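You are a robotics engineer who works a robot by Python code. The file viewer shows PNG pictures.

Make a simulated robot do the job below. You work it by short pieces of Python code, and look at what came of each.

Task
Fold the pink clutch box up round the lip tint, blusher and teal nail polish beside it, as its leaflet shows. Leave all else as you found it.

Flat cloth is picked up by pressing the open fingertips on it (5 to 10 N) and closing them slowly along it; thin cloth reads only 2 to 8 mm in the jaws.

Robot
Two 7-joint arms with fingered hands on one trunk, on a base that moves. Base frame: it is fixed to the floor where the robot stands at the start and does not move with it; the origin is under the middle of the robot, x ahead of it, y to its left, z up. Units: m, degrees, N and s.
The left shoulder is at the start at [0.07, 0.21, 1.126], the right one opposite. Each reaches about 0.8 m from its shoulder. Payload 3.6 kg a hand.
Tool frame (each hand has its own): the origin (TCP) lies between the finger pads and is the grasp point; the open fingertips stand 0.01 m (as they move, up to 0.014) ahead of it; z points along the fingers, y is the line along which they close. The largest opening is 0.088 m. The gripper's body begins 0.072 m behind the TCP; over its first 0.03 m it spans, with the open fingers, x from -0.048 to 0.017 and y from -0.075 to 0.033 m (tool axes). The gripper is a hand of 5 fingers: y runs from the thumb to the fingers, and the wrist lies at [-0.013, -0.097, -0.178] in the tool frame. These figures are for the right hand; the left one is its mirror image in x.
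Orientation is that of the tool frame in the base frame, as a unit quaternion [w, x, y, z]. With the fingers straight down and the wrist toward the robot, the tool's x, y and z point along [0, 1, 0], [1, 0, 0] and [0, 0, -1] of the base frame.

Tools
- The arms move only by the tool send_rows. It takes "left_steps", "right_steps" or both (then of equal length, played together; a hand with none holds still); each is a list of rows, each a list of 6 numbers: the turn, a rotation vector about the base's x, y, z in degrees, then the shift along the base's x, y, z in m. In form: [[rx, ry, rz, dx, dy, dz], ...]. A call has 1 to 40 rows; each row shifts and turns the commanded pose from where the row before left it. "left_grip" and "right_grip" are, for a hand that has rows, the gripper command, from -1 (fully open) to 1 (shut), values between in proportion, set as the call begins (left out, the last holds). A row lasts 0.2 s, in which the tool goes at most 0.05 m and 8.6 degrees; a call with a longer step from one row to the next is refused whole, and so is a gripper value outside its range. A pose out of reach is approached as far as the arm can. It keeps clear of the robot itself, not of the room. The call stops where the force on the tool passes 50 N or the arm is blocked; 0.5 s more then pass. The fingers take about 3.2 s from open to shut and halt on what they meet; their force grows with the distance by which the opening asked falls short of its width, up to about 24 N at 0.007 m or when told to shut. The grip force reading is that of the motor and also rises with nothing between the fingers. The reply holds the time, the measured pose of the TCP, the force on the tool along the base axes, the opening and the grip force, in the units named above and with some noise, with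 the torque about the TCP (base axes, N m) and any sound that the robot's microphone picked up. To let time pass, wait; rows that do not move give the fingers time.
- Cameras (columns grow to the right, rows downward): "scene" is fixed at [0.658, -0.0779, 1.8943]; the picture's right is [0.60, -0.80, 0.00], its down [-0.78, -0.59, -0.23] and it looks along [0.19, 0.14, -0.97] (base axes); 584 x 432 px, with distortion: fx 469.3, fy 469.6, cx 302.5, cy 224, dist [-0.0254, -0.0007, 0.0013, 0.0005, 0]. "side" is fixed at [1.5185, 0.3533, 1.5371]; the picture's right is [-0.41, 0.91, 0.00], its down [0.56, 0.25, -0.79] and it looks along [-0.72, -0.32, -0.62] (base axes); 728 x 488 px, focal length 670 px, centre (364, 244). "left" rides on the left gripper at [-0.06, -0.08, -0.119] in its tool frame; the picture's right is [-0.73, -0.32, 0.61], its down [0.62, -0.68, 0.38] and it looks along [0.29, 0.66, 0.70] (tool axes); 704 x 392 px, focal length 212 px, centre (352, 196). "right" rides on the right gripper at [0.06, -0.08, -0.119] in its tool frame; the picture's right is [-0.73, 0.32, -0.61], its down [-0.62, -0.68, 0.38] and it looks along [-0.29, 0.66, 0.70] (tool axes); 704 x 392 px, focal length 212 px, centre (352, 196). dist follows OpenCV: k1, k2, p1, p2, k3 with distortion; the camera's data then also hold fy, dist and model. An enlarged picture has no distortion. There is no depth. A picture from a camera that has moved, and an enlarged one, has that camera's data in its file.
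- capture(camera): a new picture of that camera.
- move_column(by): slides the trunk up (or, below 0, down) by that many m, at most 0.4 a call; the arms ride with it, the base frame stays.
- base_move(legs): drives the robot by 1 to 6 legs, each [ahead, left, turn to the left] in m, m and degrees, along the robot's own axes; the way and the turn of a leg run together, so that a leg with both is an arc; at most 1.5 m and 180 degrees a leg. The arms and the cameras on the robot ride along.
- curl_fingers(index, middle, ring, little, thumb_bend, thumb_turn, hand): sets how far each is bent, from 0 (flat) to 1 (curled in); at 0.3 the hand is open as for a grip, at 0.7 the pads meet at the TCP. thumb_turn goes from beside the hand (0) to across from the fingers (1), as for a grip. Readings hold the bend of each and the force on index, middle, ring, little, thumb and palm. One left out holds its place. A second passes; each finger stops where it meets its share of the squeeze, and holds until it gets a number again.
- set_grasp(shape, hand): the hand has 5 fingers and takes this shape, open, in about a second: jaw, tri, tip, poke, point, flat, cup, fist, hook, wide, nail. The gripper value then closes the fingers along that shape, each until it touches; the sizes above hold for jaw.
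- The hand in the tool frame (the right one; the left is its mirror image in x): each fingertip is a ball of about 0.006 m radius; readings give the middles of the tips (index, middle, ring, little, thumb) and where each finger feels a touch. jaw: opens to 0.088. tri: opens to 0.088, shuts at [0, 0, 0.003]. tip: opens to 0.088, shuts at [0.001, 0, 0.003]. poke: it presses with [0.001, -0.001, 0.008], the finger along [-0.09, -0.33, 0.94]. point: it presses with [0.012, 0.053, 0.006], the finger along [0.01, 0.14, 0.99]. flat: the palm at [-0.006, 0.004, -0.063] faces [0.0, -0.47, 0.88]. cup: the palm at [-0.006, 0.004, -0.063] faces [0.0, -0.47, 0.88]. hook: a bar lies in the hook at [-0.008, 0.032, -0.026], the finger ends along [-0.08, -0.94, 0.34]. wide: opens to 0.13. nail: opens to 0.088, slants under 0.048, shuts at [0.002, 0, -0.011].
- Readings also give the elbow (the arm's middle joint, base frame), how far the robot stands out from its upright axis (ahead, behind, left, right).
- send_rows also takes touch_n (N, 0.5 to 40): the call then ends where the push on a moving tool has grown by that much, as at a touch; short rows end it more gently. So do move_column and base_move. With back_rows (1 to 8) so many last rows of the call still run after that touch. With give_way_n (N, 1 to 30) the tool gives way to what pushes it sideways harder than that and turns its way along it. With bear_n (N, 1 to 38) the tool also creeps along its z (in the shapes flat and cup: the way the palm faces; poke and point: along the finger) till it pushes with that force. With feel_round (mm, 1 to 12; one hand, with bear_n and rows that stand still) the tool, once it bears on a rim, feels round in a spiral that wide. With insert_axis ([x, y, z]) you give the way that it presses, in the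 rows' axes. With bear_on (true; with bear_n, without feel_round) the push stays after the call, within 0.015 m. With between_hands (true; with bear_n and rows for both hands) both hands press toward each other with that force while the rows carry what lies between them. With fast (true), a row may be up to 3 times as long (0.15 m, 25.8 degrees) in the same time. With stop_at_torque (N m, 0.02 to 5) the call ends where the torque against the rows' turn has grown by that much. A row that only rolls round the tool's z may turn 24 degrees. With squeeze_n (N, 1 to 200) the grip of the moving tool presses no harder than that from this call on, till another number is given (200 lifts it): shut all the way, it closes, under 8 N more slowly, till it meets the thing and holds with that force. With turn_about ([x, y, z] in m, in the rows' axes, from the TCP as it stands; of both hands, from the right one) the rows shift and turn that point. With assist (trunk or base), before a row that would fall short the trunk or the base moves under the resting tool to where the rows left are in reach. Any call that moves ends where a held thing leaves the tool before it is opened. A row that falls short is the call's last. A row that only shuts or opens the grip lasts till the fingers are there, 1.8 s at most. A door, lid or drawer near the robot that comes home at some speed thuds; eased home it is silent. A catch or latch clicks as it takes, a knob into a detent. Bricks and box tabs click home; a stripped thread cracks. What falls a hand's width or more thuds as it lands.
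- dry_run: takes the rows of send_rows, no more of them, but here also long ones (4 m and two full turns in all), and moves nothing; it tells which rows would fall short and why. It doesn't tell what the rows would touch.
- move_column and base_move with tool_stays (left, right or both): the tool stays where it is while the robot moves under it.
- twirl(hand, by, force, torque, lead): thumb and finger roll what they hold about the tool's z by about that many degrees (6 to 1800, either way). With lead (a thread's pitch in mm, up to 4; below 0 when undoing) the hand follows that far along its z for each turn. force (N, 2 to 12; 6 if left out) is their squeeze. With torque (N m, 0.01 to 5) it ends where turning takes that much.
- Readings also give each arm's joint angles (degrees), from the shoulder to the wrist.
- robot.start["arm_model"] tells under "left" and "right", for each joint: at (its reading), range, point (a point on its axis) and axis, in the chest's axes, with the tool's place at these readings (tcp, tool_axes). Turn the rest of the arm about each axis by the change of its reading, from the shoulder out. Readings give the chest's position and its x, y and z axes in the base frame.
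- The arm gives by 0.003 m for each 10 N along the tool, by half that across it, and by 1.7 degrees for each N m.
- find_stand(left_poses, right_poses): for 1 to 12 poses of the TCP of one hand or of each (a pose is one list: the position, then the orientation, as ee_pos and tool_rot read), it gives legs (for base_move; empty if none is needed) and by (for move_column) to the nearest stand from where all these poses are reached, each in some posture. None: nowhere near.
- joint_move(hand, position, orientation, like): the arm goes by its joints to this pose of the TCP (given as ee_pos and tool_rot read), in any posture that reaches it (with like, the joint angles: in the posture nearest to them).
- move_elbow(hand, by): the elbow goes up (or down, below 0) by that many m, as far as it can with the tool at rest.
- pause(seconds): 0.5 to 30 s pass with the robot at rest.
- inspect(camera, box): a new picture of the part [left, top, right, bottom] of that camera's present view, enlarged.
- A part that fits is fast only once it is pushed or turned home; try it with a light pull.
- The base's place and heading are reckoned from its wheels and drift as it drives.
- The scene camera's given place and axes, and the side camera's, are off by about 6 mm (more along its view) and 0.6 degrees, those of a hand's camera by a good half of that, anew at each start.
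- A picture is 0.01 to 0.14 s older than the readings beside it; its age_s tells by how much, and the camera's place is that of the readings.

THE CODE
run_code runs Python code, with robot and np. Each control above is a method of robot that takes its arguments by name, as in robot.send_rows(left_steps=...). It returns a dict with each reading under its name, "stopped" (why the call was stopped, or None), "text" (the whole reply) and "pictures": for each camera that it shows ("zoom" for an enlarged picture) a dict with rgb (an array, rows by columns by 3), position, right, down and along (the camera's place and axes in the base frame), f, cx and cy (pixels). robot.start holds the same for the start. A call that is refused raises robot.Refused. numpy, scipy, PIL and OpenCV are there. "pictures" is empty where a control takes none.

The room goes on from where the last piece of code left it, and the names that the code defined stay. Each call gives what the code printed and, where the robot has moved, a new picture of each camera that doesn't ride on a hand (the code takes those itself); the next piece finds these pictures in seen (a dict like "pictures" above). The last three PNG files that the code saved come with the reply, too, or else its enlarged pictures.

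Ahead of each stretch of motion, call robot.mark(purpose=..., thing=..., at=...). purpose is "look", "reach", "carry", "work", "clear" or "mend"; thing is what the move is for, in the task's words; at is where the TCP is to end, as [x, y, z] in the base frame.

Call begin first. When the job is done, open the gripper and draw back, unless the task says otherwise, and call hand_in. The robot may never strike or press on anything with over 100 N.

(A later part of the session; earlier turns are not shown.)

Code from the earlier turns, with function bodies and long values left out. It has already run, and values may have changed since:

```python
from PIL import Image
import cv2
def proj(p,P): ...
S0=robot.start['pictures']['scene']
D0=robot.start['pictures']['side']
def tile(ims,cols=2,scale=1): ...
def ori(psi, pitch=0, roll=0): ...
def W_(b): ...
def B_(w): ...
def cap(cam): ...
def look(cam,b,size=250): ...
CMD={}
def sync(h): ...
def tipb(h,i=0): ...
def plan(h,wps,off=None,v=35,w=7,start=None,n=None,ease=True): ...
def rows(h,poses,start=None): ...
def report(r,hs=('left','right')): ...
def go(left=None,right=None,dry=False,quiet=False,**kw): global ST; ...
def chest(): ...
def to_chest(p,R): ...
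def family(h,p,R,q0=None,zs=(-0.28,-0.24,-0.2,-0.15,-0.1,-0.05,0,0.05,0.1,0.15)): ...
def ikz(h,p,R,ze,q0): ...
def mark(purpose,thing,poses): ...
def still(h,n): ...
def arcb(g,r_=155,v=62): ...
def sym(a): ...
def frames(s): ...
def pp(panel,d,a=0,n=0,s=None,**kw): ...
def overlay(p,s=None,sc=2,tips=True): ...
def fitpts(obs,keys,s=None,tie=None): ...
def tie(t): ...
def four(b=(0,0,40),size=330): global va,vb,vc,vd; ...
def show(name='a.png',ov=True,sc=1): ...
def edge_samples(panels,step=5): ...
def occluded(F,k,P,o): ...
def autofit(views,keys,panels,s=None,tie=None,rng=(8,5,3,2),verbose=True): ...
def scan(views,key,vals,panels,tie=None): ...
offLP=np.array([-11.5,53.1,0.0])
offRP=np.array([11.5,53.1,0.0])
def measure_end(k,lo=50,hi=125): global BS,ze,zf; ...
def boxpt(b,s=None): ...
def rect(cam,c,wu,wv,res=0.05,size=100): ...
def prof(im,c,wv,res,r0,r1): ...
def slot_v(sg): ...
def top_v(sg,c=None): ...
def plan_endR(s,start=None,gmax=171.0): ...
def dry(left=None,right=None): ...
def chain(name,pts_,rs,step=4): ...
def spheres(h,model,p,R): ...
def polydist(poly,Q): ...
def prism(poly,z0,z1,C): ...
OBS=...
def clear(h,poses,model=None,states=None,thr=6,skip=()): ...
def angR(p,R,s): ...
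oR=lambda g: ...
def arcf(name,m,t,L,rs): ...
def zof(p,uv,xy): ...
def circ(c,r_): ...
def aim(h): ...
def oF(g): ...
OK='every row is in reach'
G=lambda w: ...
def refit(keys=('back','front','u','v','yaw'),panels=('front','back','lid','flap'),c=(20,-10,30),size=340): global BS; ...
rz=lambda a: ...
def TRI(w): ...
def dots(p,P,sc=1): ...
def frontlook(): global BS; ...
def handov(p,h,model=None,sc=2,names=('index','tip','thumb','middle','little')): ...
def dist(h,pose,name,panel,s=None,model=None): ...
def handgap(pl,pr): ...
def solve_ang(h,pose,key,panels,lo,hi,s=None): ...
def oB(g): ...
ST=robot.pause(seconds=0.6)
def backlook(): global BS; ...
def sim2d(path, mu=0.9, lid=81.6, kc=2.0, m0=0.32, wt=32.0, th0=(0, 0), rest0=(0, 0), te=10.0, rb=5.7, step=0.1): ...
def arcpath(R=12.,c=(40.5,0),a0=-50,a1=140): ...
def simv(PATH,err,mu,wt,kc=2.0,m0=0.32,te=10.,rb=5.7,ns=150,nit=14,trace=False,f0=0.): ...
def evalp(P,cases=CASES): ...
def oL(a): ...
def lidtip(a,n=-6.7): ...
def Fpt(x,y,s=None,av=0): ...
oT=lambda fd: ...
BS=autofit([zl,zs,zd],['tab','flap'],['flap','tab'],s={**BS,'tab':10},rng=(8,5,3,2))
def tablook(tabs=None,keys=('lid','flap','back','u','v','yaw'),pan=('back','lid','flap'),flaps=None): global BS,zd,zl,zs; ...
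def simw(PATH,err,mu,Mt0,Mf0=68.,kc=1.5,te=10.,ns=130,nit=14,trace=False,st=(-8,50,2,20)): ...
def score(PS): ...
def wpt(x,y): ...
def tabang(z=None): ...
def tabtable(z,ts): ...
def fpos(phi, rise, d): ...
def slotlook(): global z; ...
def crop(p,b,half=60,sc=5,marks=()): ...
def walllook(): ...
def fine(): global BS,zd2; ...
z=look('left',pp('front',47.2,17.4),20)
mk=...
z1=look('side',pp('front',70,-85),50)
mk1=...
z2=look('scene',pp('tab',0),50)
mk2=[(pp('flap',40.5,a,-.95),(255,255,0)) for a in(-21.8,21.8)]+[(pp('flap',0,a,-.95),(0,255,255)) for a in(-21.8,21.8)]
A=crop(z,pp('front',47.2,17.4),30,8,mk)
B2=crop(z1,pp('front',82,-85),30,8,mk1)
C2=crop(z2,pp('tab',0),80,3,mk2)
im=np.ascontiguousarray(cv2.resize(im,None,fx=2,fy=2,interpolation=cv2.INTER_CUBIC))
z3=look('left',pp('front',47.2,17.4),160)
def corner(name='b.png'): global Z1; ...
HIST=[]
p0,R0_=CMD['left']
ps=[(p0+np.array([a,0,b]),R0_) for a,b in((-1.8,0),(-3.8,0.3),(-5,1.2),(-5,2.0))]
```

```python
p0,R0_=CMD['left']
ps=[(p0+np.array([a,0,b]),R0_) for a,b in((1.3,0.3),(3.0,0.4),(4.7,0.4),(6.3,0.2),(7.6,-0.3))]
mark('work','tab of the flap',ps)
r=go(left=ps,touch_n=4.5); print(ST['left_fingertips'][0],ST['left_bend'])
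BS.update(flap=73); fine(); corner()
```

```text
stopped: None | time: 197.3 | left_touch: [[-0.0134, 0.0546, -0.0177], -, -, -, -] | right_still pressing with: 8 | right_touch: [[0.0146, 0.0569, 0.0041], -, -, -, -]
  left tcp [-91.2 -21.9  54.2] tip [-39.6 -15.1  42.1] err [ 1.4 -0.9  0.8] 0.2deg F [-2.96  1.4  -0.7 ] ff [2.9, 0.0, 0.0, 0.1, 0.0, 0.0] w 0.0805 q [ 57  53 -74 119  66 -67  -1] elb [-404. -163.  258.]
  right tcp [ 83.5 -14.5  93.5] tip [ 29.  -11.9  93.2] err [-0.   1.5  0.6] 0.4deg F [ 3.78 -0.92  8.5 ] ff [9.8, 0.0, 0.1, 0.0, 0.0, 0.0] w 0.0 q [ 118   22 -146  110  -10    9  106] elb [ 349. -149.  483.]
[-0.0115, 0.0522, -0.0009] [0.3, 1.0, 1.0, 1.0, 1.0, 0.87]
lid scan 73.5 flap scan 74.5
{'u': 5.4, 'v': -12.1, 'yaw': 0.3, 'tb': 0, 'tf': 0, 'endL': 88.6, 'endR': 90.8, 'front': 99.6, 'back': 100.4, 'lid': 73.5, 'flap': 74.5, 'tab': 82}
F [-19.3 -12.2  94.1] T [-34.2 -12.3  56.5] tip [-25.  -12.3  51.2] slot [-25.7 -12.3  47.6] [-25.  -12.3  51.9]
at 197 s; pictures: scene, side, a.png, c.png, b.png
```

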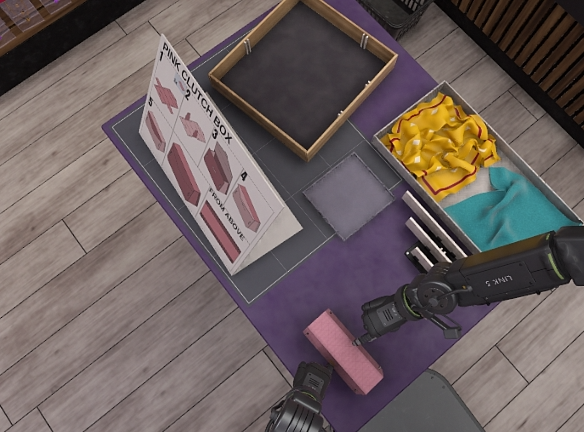

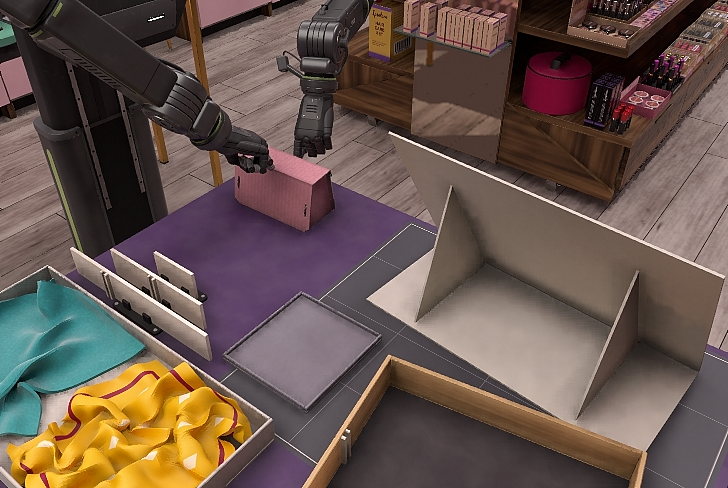

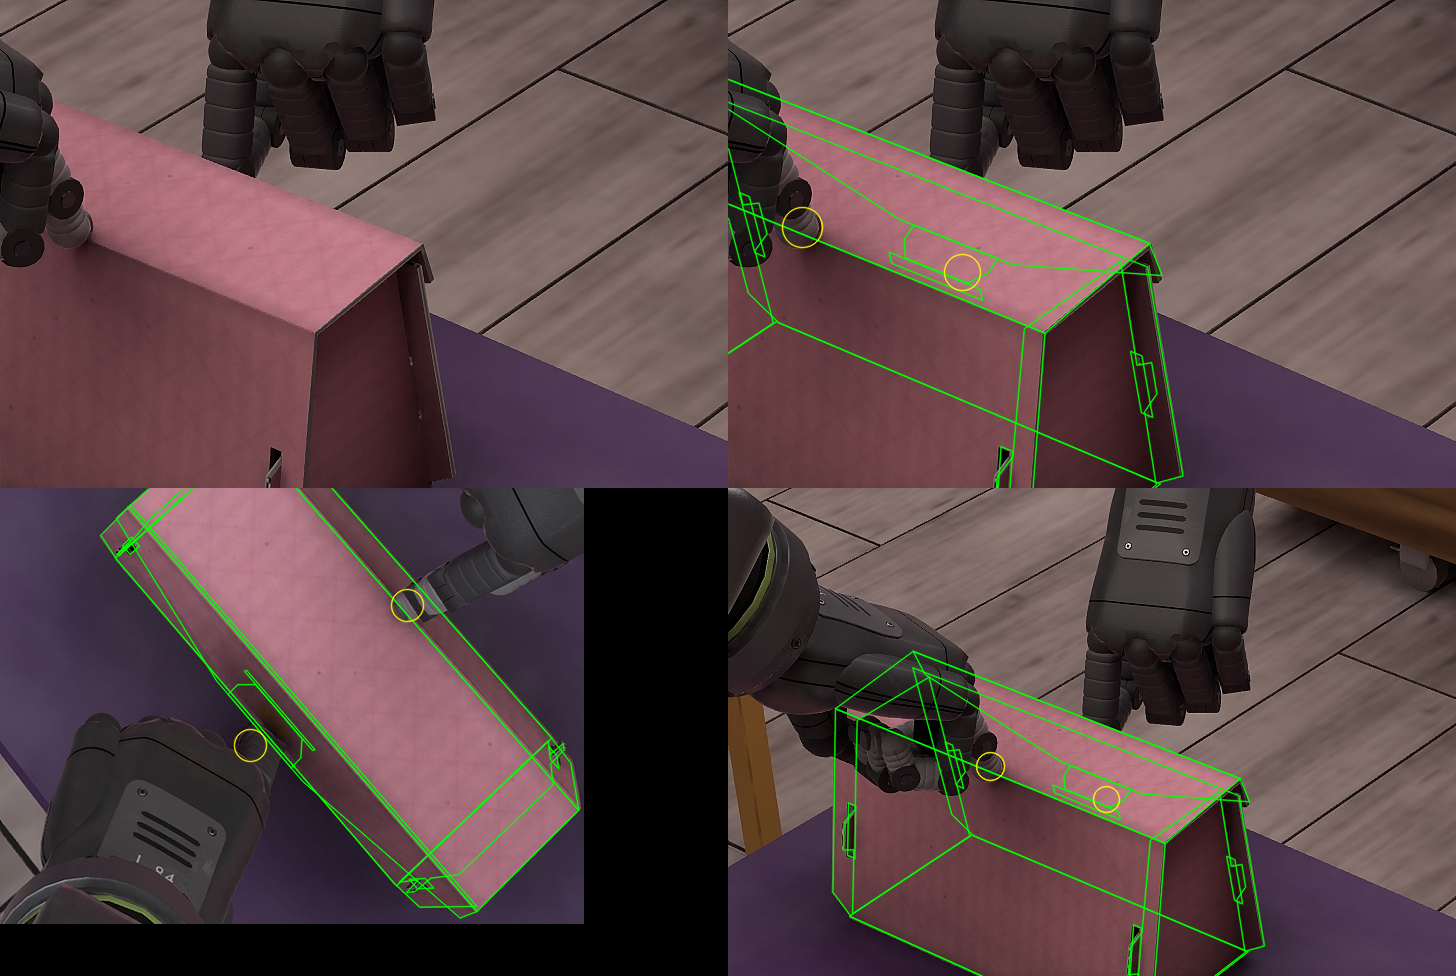

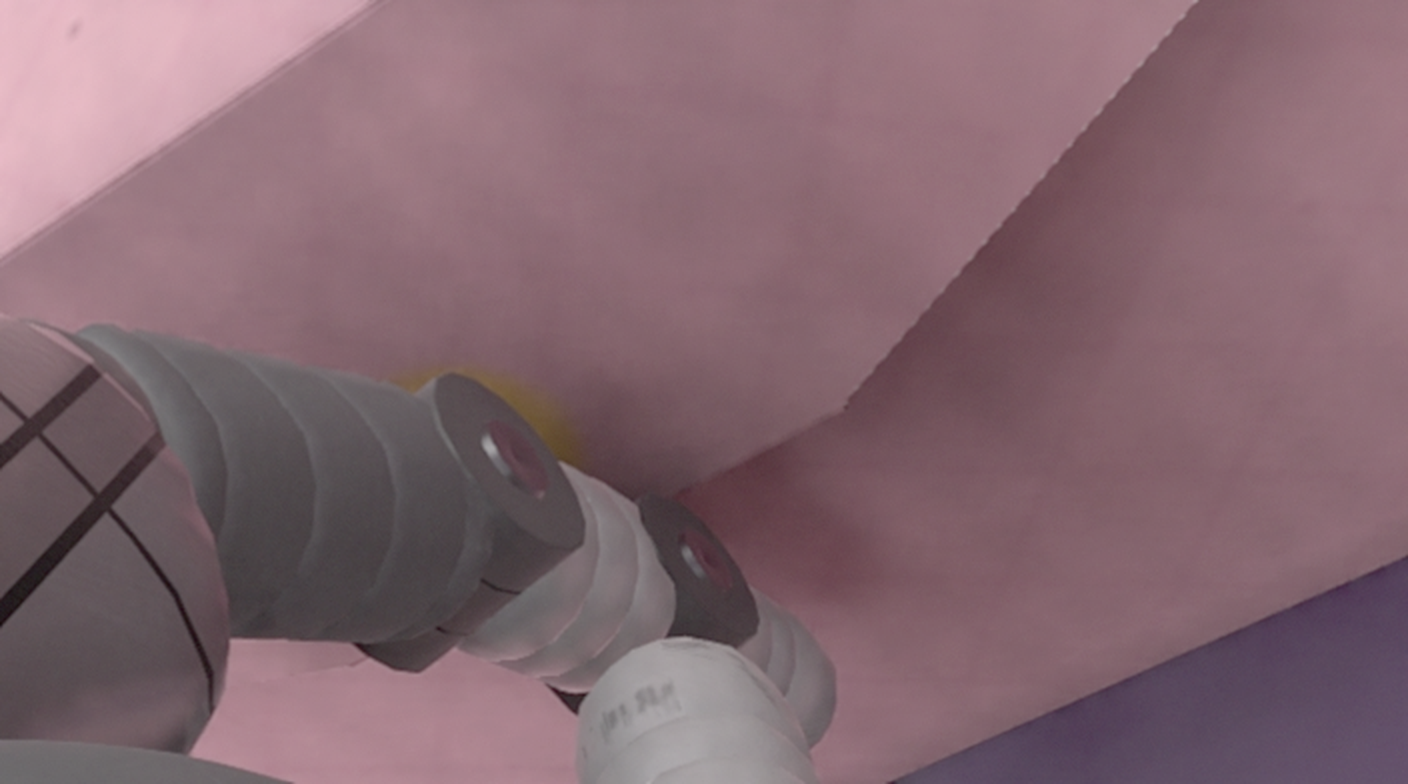

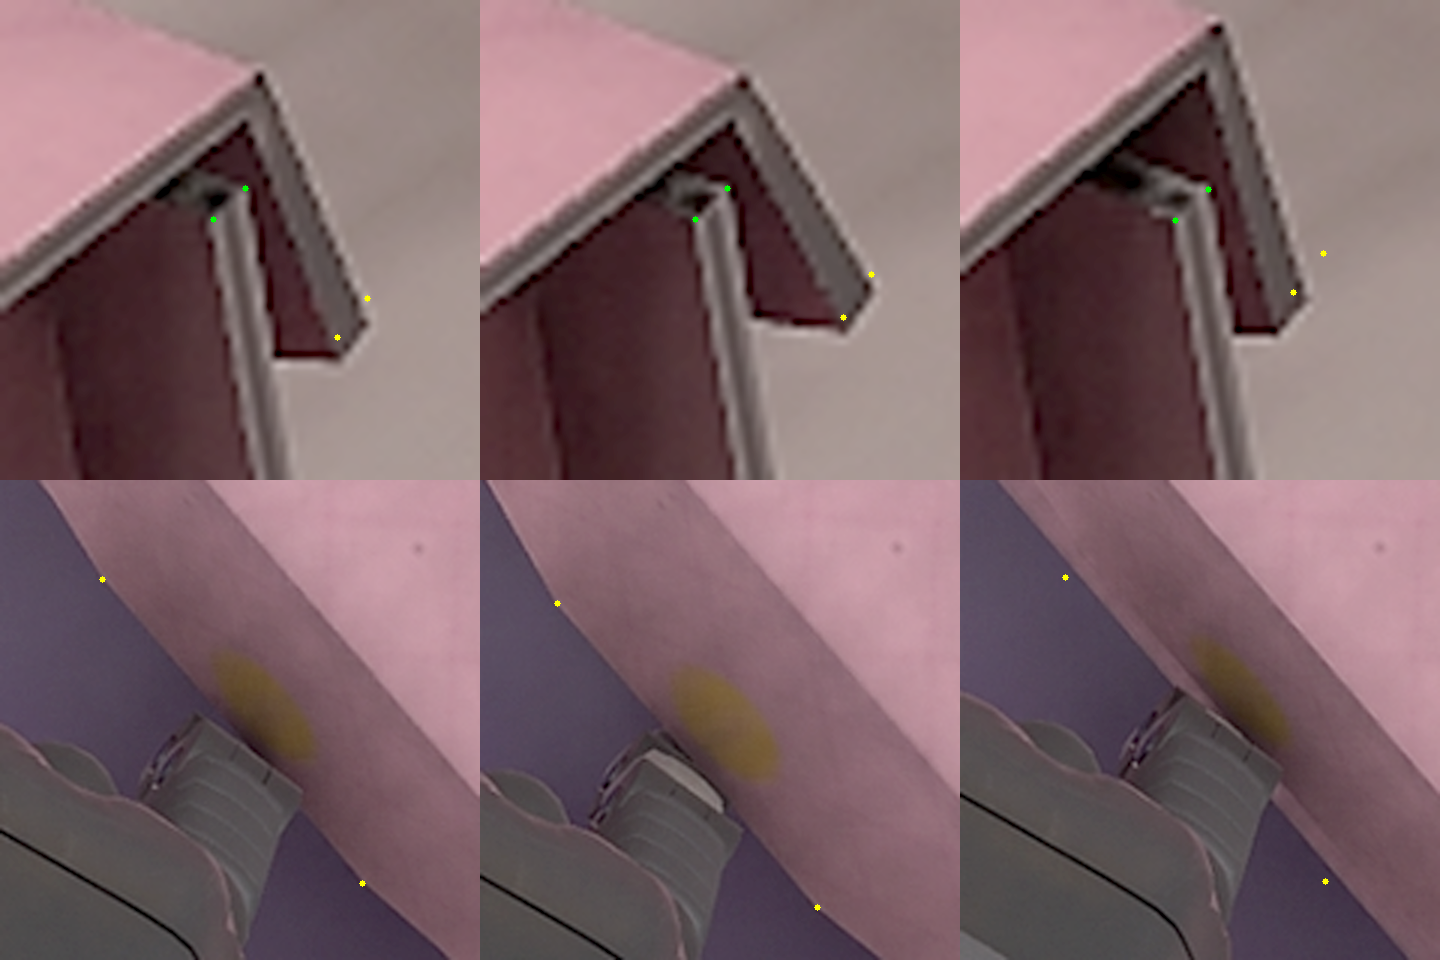

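```python
p0,R0_=CMD['left']
ps=[(p0+np.array([a,0,b]),R0_) for a,b in((1.3,-0.9),(2.8,-2.0),(4.3,-3.0),(5.8,-3.8),(7.3,-4.3),(8.8,-4.6))]
mark('work','tab of the flap',ps)
r=go(left=ps,touch_n=5); print(ST['left_fingertips'][0],ST['left_bend'])
BS.update(lid=78,flap=81); fine(); corner()
```

```text
stopped: stopped in row 6 (left hand): the force on the tool changed by as much as was asked; the commanded pose now lies on the row's line, as far along as the tool got | time: 199.5 | left_touch: [[-0.0138, 0.0542, -0.016], -, -, -, -] | right_still pressing with: 8 | right_touch: [[0.013, 0.0563, 0.0039], -, -, -, -] | heard: click
  left tcp [-85.5 -21.8  48. ] tip [-37.2 -15.9  35.9] err [-1.7 -0.8 -0.8] 0.2deg F [-7.69  0.07  0.3 ] ff [7.8, 0.0, 0.0, 0.0, 0.0, 0.0] w 0.0805 q [ 57  51 -74 119  65 -67   0] elb [-397. -163.  254.]
  right tcp [ 83.  -14.7  93.5] tip [ 29.7 -11.2  94.9] err [-0.5  1.3  0.6] 0.3deg F [3.6  0.37 8.1 ] ff [8.8, 0.1, 0.1, 0.0, 0.0, 0.0] w 0.0804 q [ 118   22 -146  110  -10    9  106] elb [ 349. -149.  483.]
[-0.0113, 0.0489, 0.0002] [0.33, 1.0, 1.0, 1.0, 1.0, 0.87]
lid scan 76.5 flap scan 69.75
{'u': 6.0, 'v': -12.2, 'yaw': 0.3, 'tb': 0, 'tf': 0, 'endL': 88.6, 'endR': 90.8, 'front': 99.6, 'back': 100.4, 'lid': 76.5, 'flap': 70.1, 'tab': 82}
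F [-18.9 -12.4  91.7] T [-34.7 -12.4  54.4] tip [-25.6 -12.4  49. ] slot [-25.1 -12.4  47.6] [-24.4 -12.4  51.9]
at 200 s; pictures: scene, side, a.png, c.png, b.png
```

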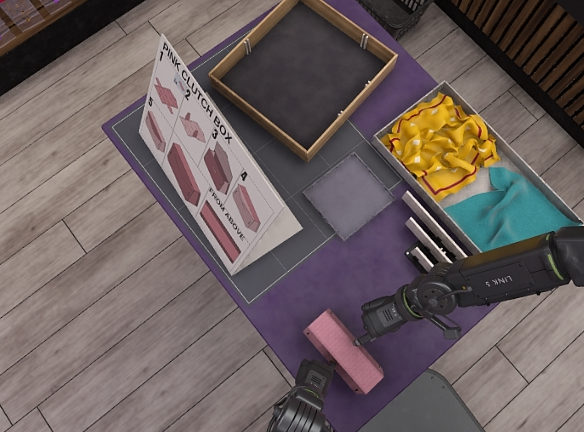

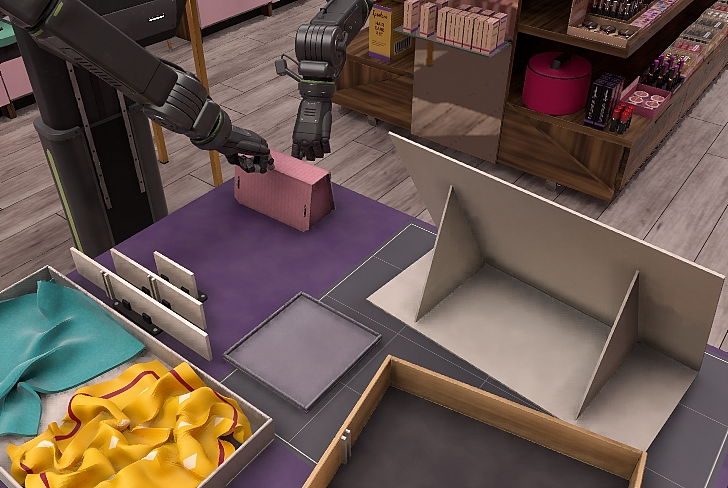

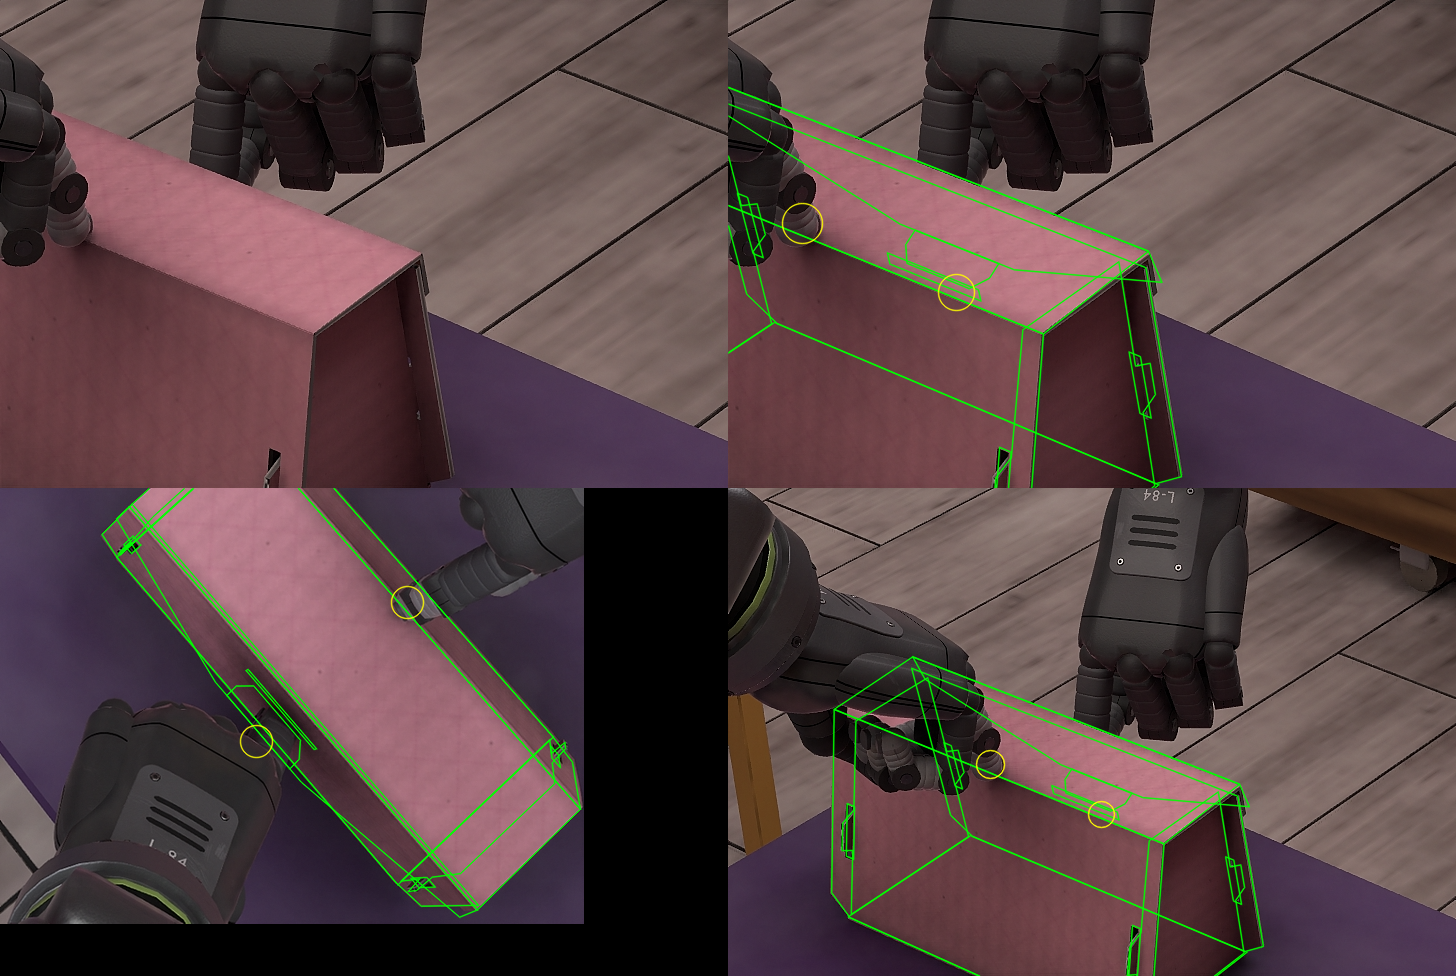

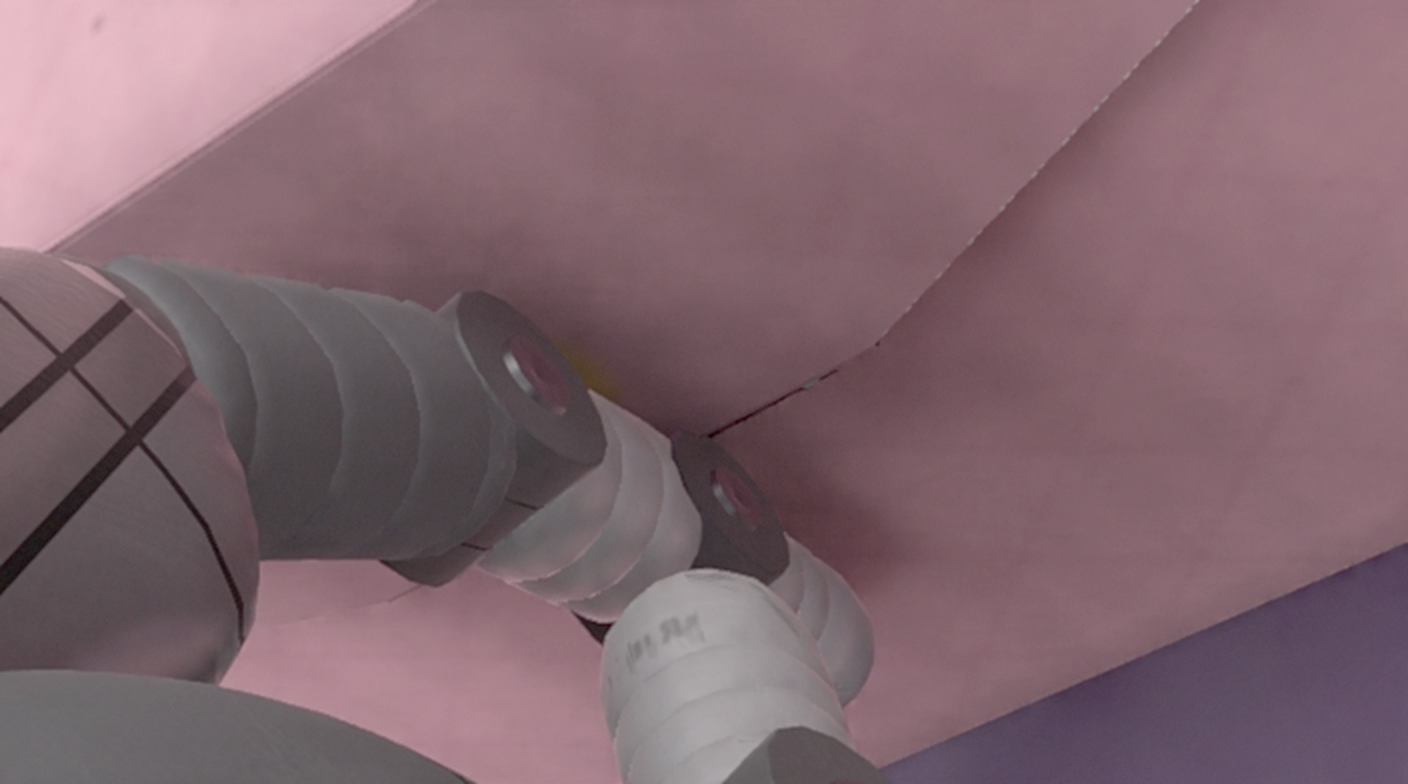

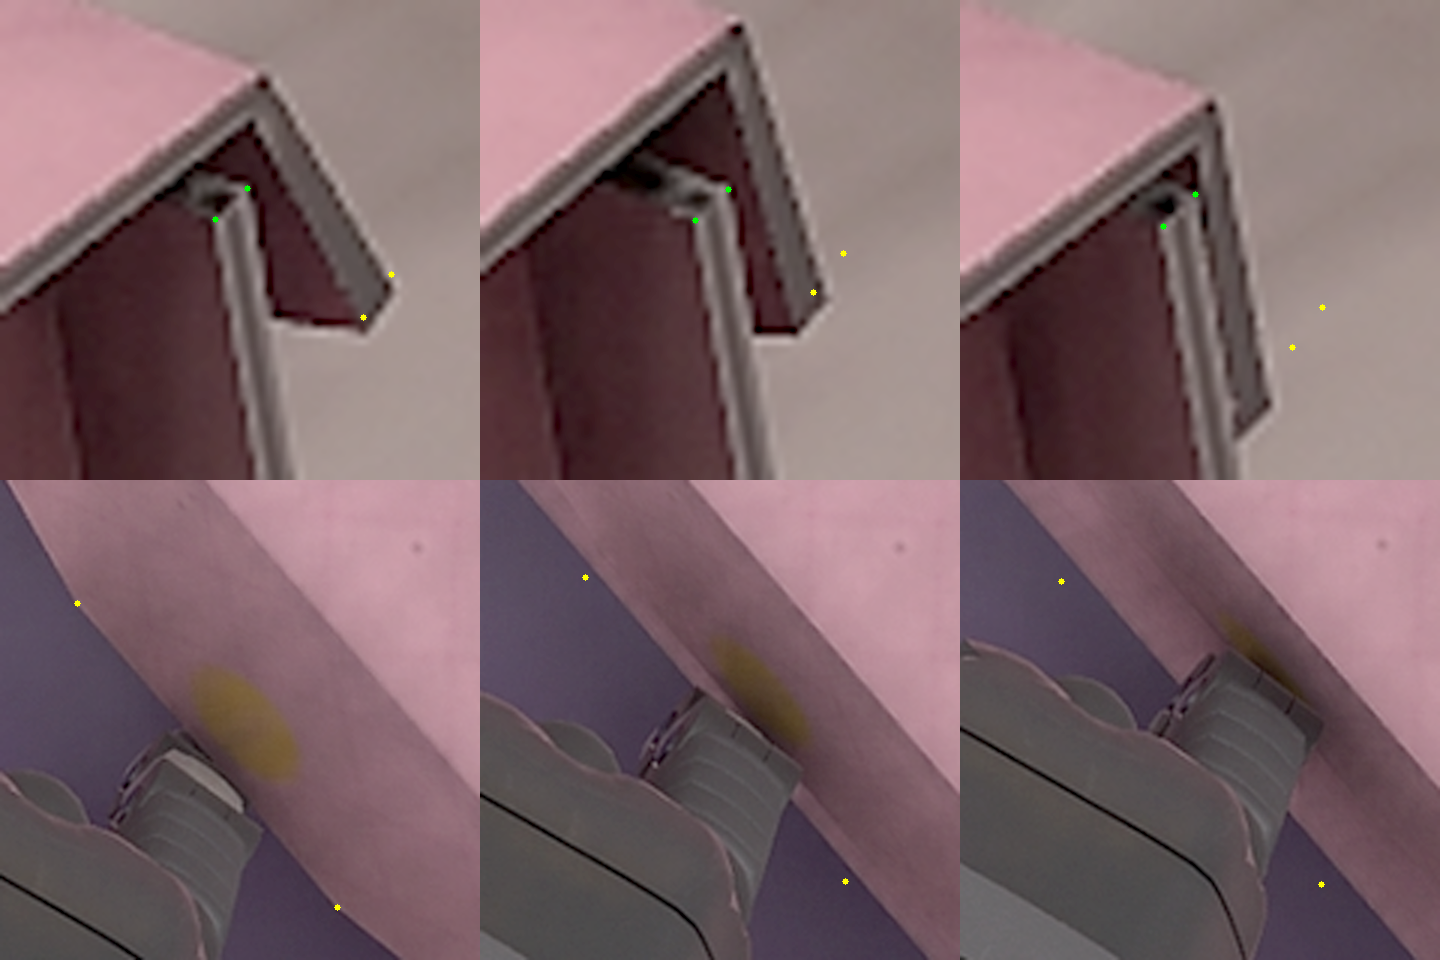

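```python
tl0=CMD['left'][0]+CMD['left'][1]@offLP
ps=plan('left',[(tl0+[-7,0,0],None),(tl0+[-24,-1,4],oT(94))],off=offLP,n=6)
if dry(left=ps)==OK:
    mark('clear','pink clutch box',ps)
    r=go(left=ps)
    BS.update(lid=79,flap=79); corner(); four((-10,-12,60),230); show(ov=False)
```

```text
stopped: None | time: 202.0 | right_still pressing with: 8 | right_touch: [[0.013, 0.0581, 0.0034], -, -, -, -]
  left tcp [-109.4  -22.9   43.3] tip [-56.4 -16.6  39.3] err [1.5 0.1 0.4] 0.7deg F [ 0.2   0.04 -0.3 ] ff [0.0, 0.0, 0.0, 0.0, 0.0, 0.0] w 0.0 q [ 51  61 -71 120  71 -53  -9] elb [-434. -199.  263.]
  right tcp [ 84.7 -13.9  92.9] tip [ 29.4 -11.8  95.1] err [1.2 2.1 0. ] 0.3deg F [2.78 0.4  6.9 ] ff [7.2, 0.1, 0.1, 0.0, 0.0, 0.0] w 0.0804 q [ 118   22 -146  110  -10    9  106] elb [ 347. -150.  482.]
at 202 s; pictures: scene, side, b.png, a.png
```

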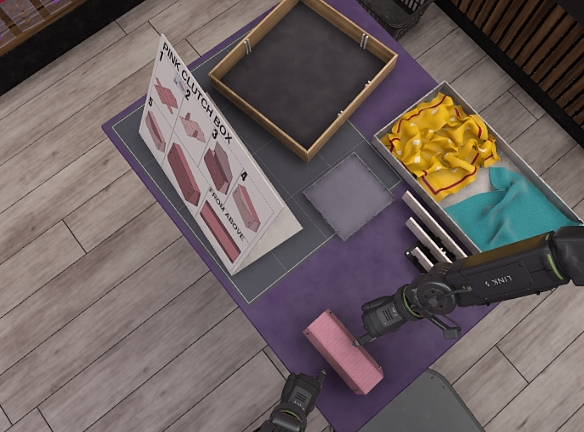

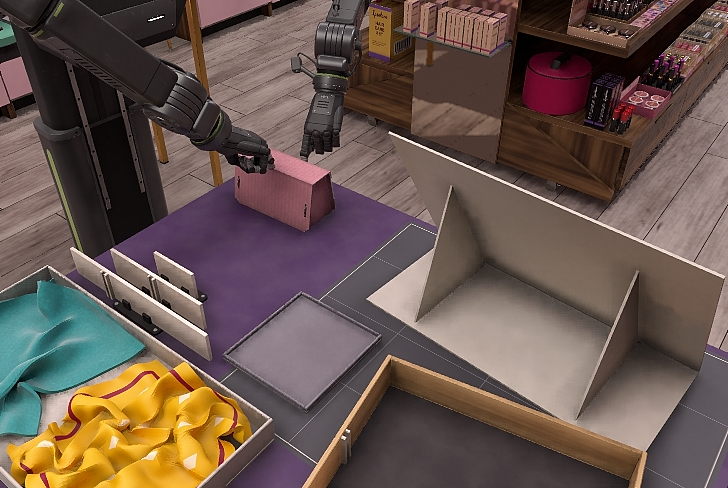

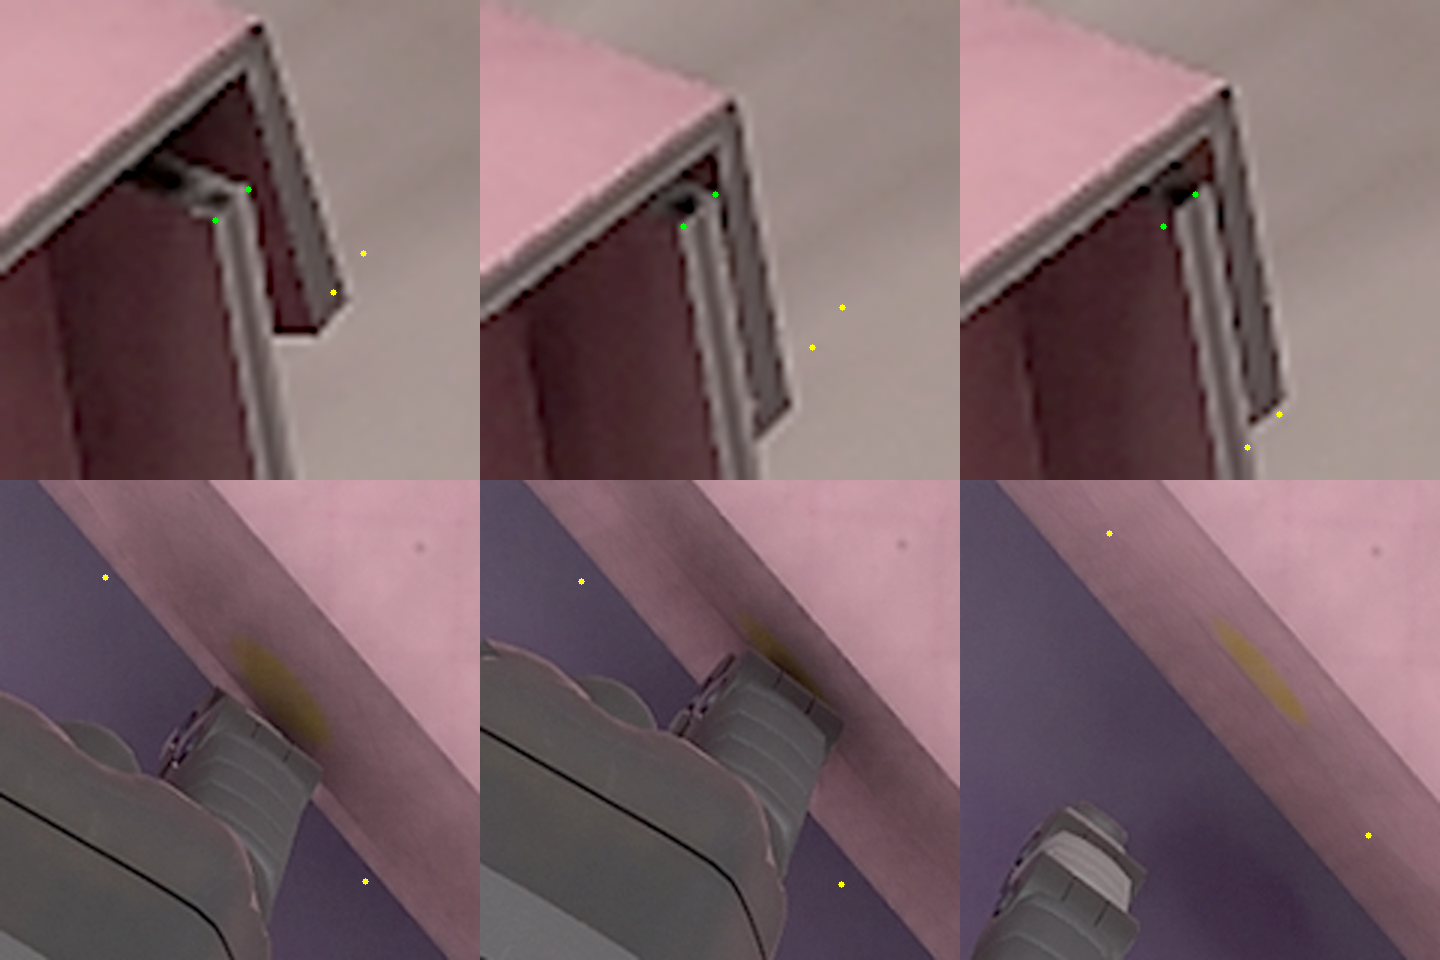

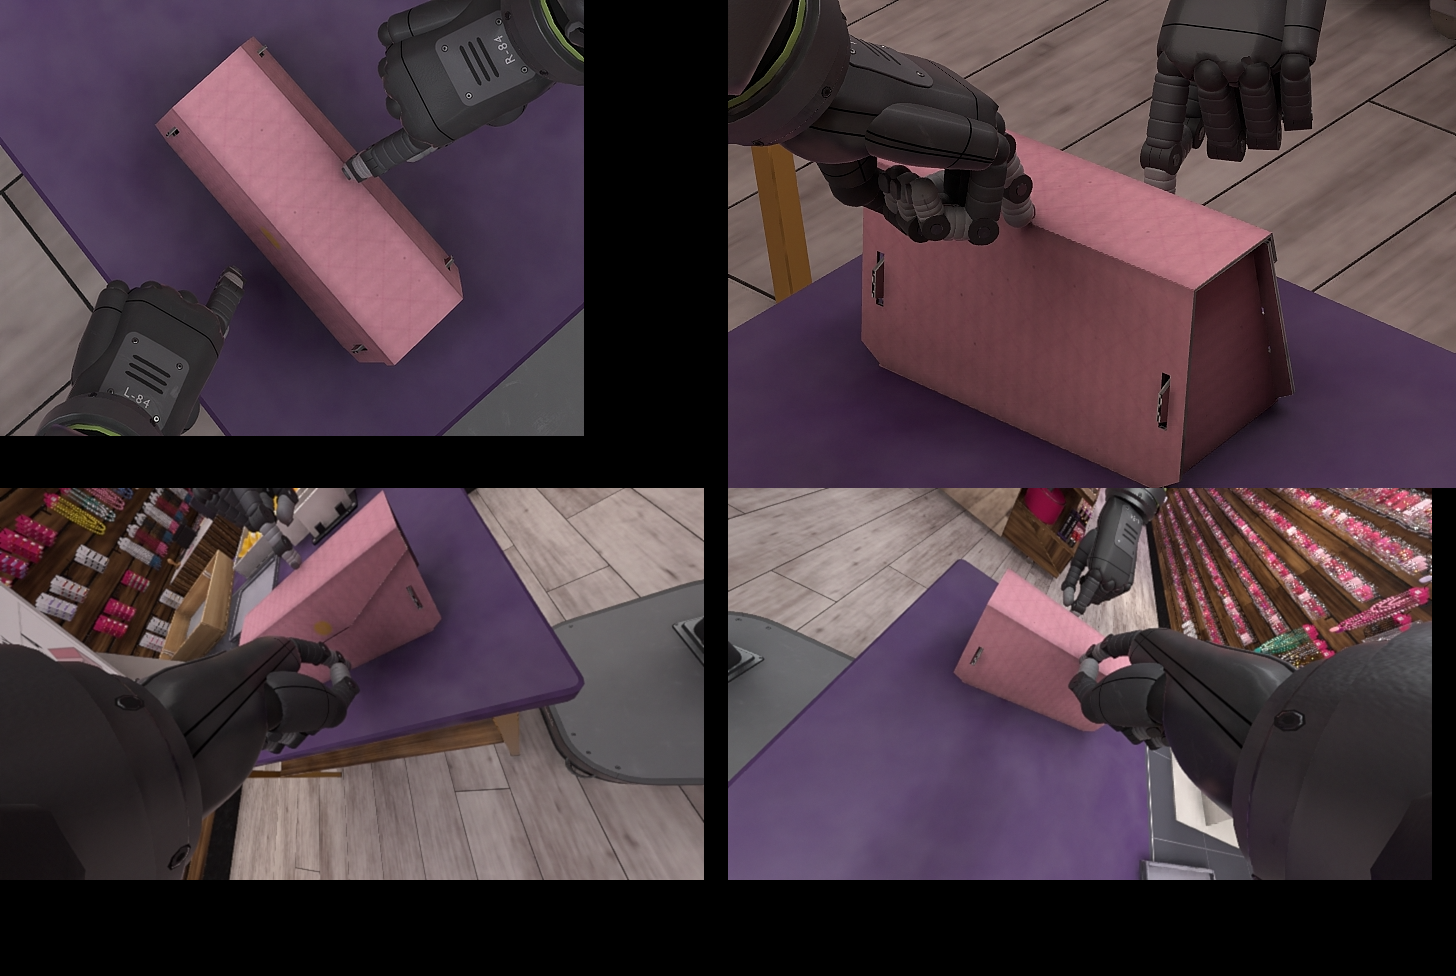

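```python
p0,Rr=CMD['right']; tr_=p0+Rr@offRP
pr=[(p0+np.array([0,0,5.]),Rr),(p0+np.array([1,0,14.]),Rr)]
pr+=plan('right',[(tr_+[18,0,38],ori(164,6)),(np.array([145.,-15,175]),ori(155,35))],off=offRP,v=20,start=pr[-1])
pl=plan('left',[(np.array([-85.,-20,62]),oT(84)),(np.array([-150.,-25,150]),ori(22,32))],off=offLP,n=len(pr))
d=dry(left=pl,right=pr); print(len(pr),d,clear('left',pl,thr=12),clear('right',pr[1:],thr=8))
if d==OK:
    mark('clear','pink clutch box',pr)
    r=go(left=pl,right=pr)
    for h in('left','right'):
        ST=robot.set_grasp(shape='jaw',hand=h); print(ST['stopped'],ST[h+'_width'],ST.get('heard'))
    four((5,-12,50),260); vc=look('left',(5,-12,50),190); vd=look('right',(5,-12,50),190); show(ov=False); corner()
    tile([S0['rgb'],cap('scene')['rgb'],D0['rgb'],cap('side')['rgb']]).save('c.png')
```

```text
10 every row is in reach {} {}
stopped: None | time: 206.0
  left tcp [-195.   -30.1  122.8] tip [-148.2  -24.3  150. ] err [1.  1.1 0.9] 0.6deg F [ 0.17 -0.78  0.3 ] ff [0.0, 0.0, 0.1, 0.0, 0.1, 0.0] w 0.0 q [-20  62  10 119 118 -47 -64] elb [-472. -358.  225.]
  right tcp [189.3 -22.1 140.1] tip [145.8 -14.  169.5] err [-0.   0.9 -4.5] 0.6deg F [-0.24  0.15 -0.5 ] ff [0.0, 0.0, 0.1, 0.0, 0.0, 0.0] w 0.0804 q [  90   70 -116  115   -4   22   74] elb [ 515. -304.  353.]
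None 0.0773 None
None 0.0812 None
at 210 s; pictures: scene, side, a.png, b.png, c.png
```

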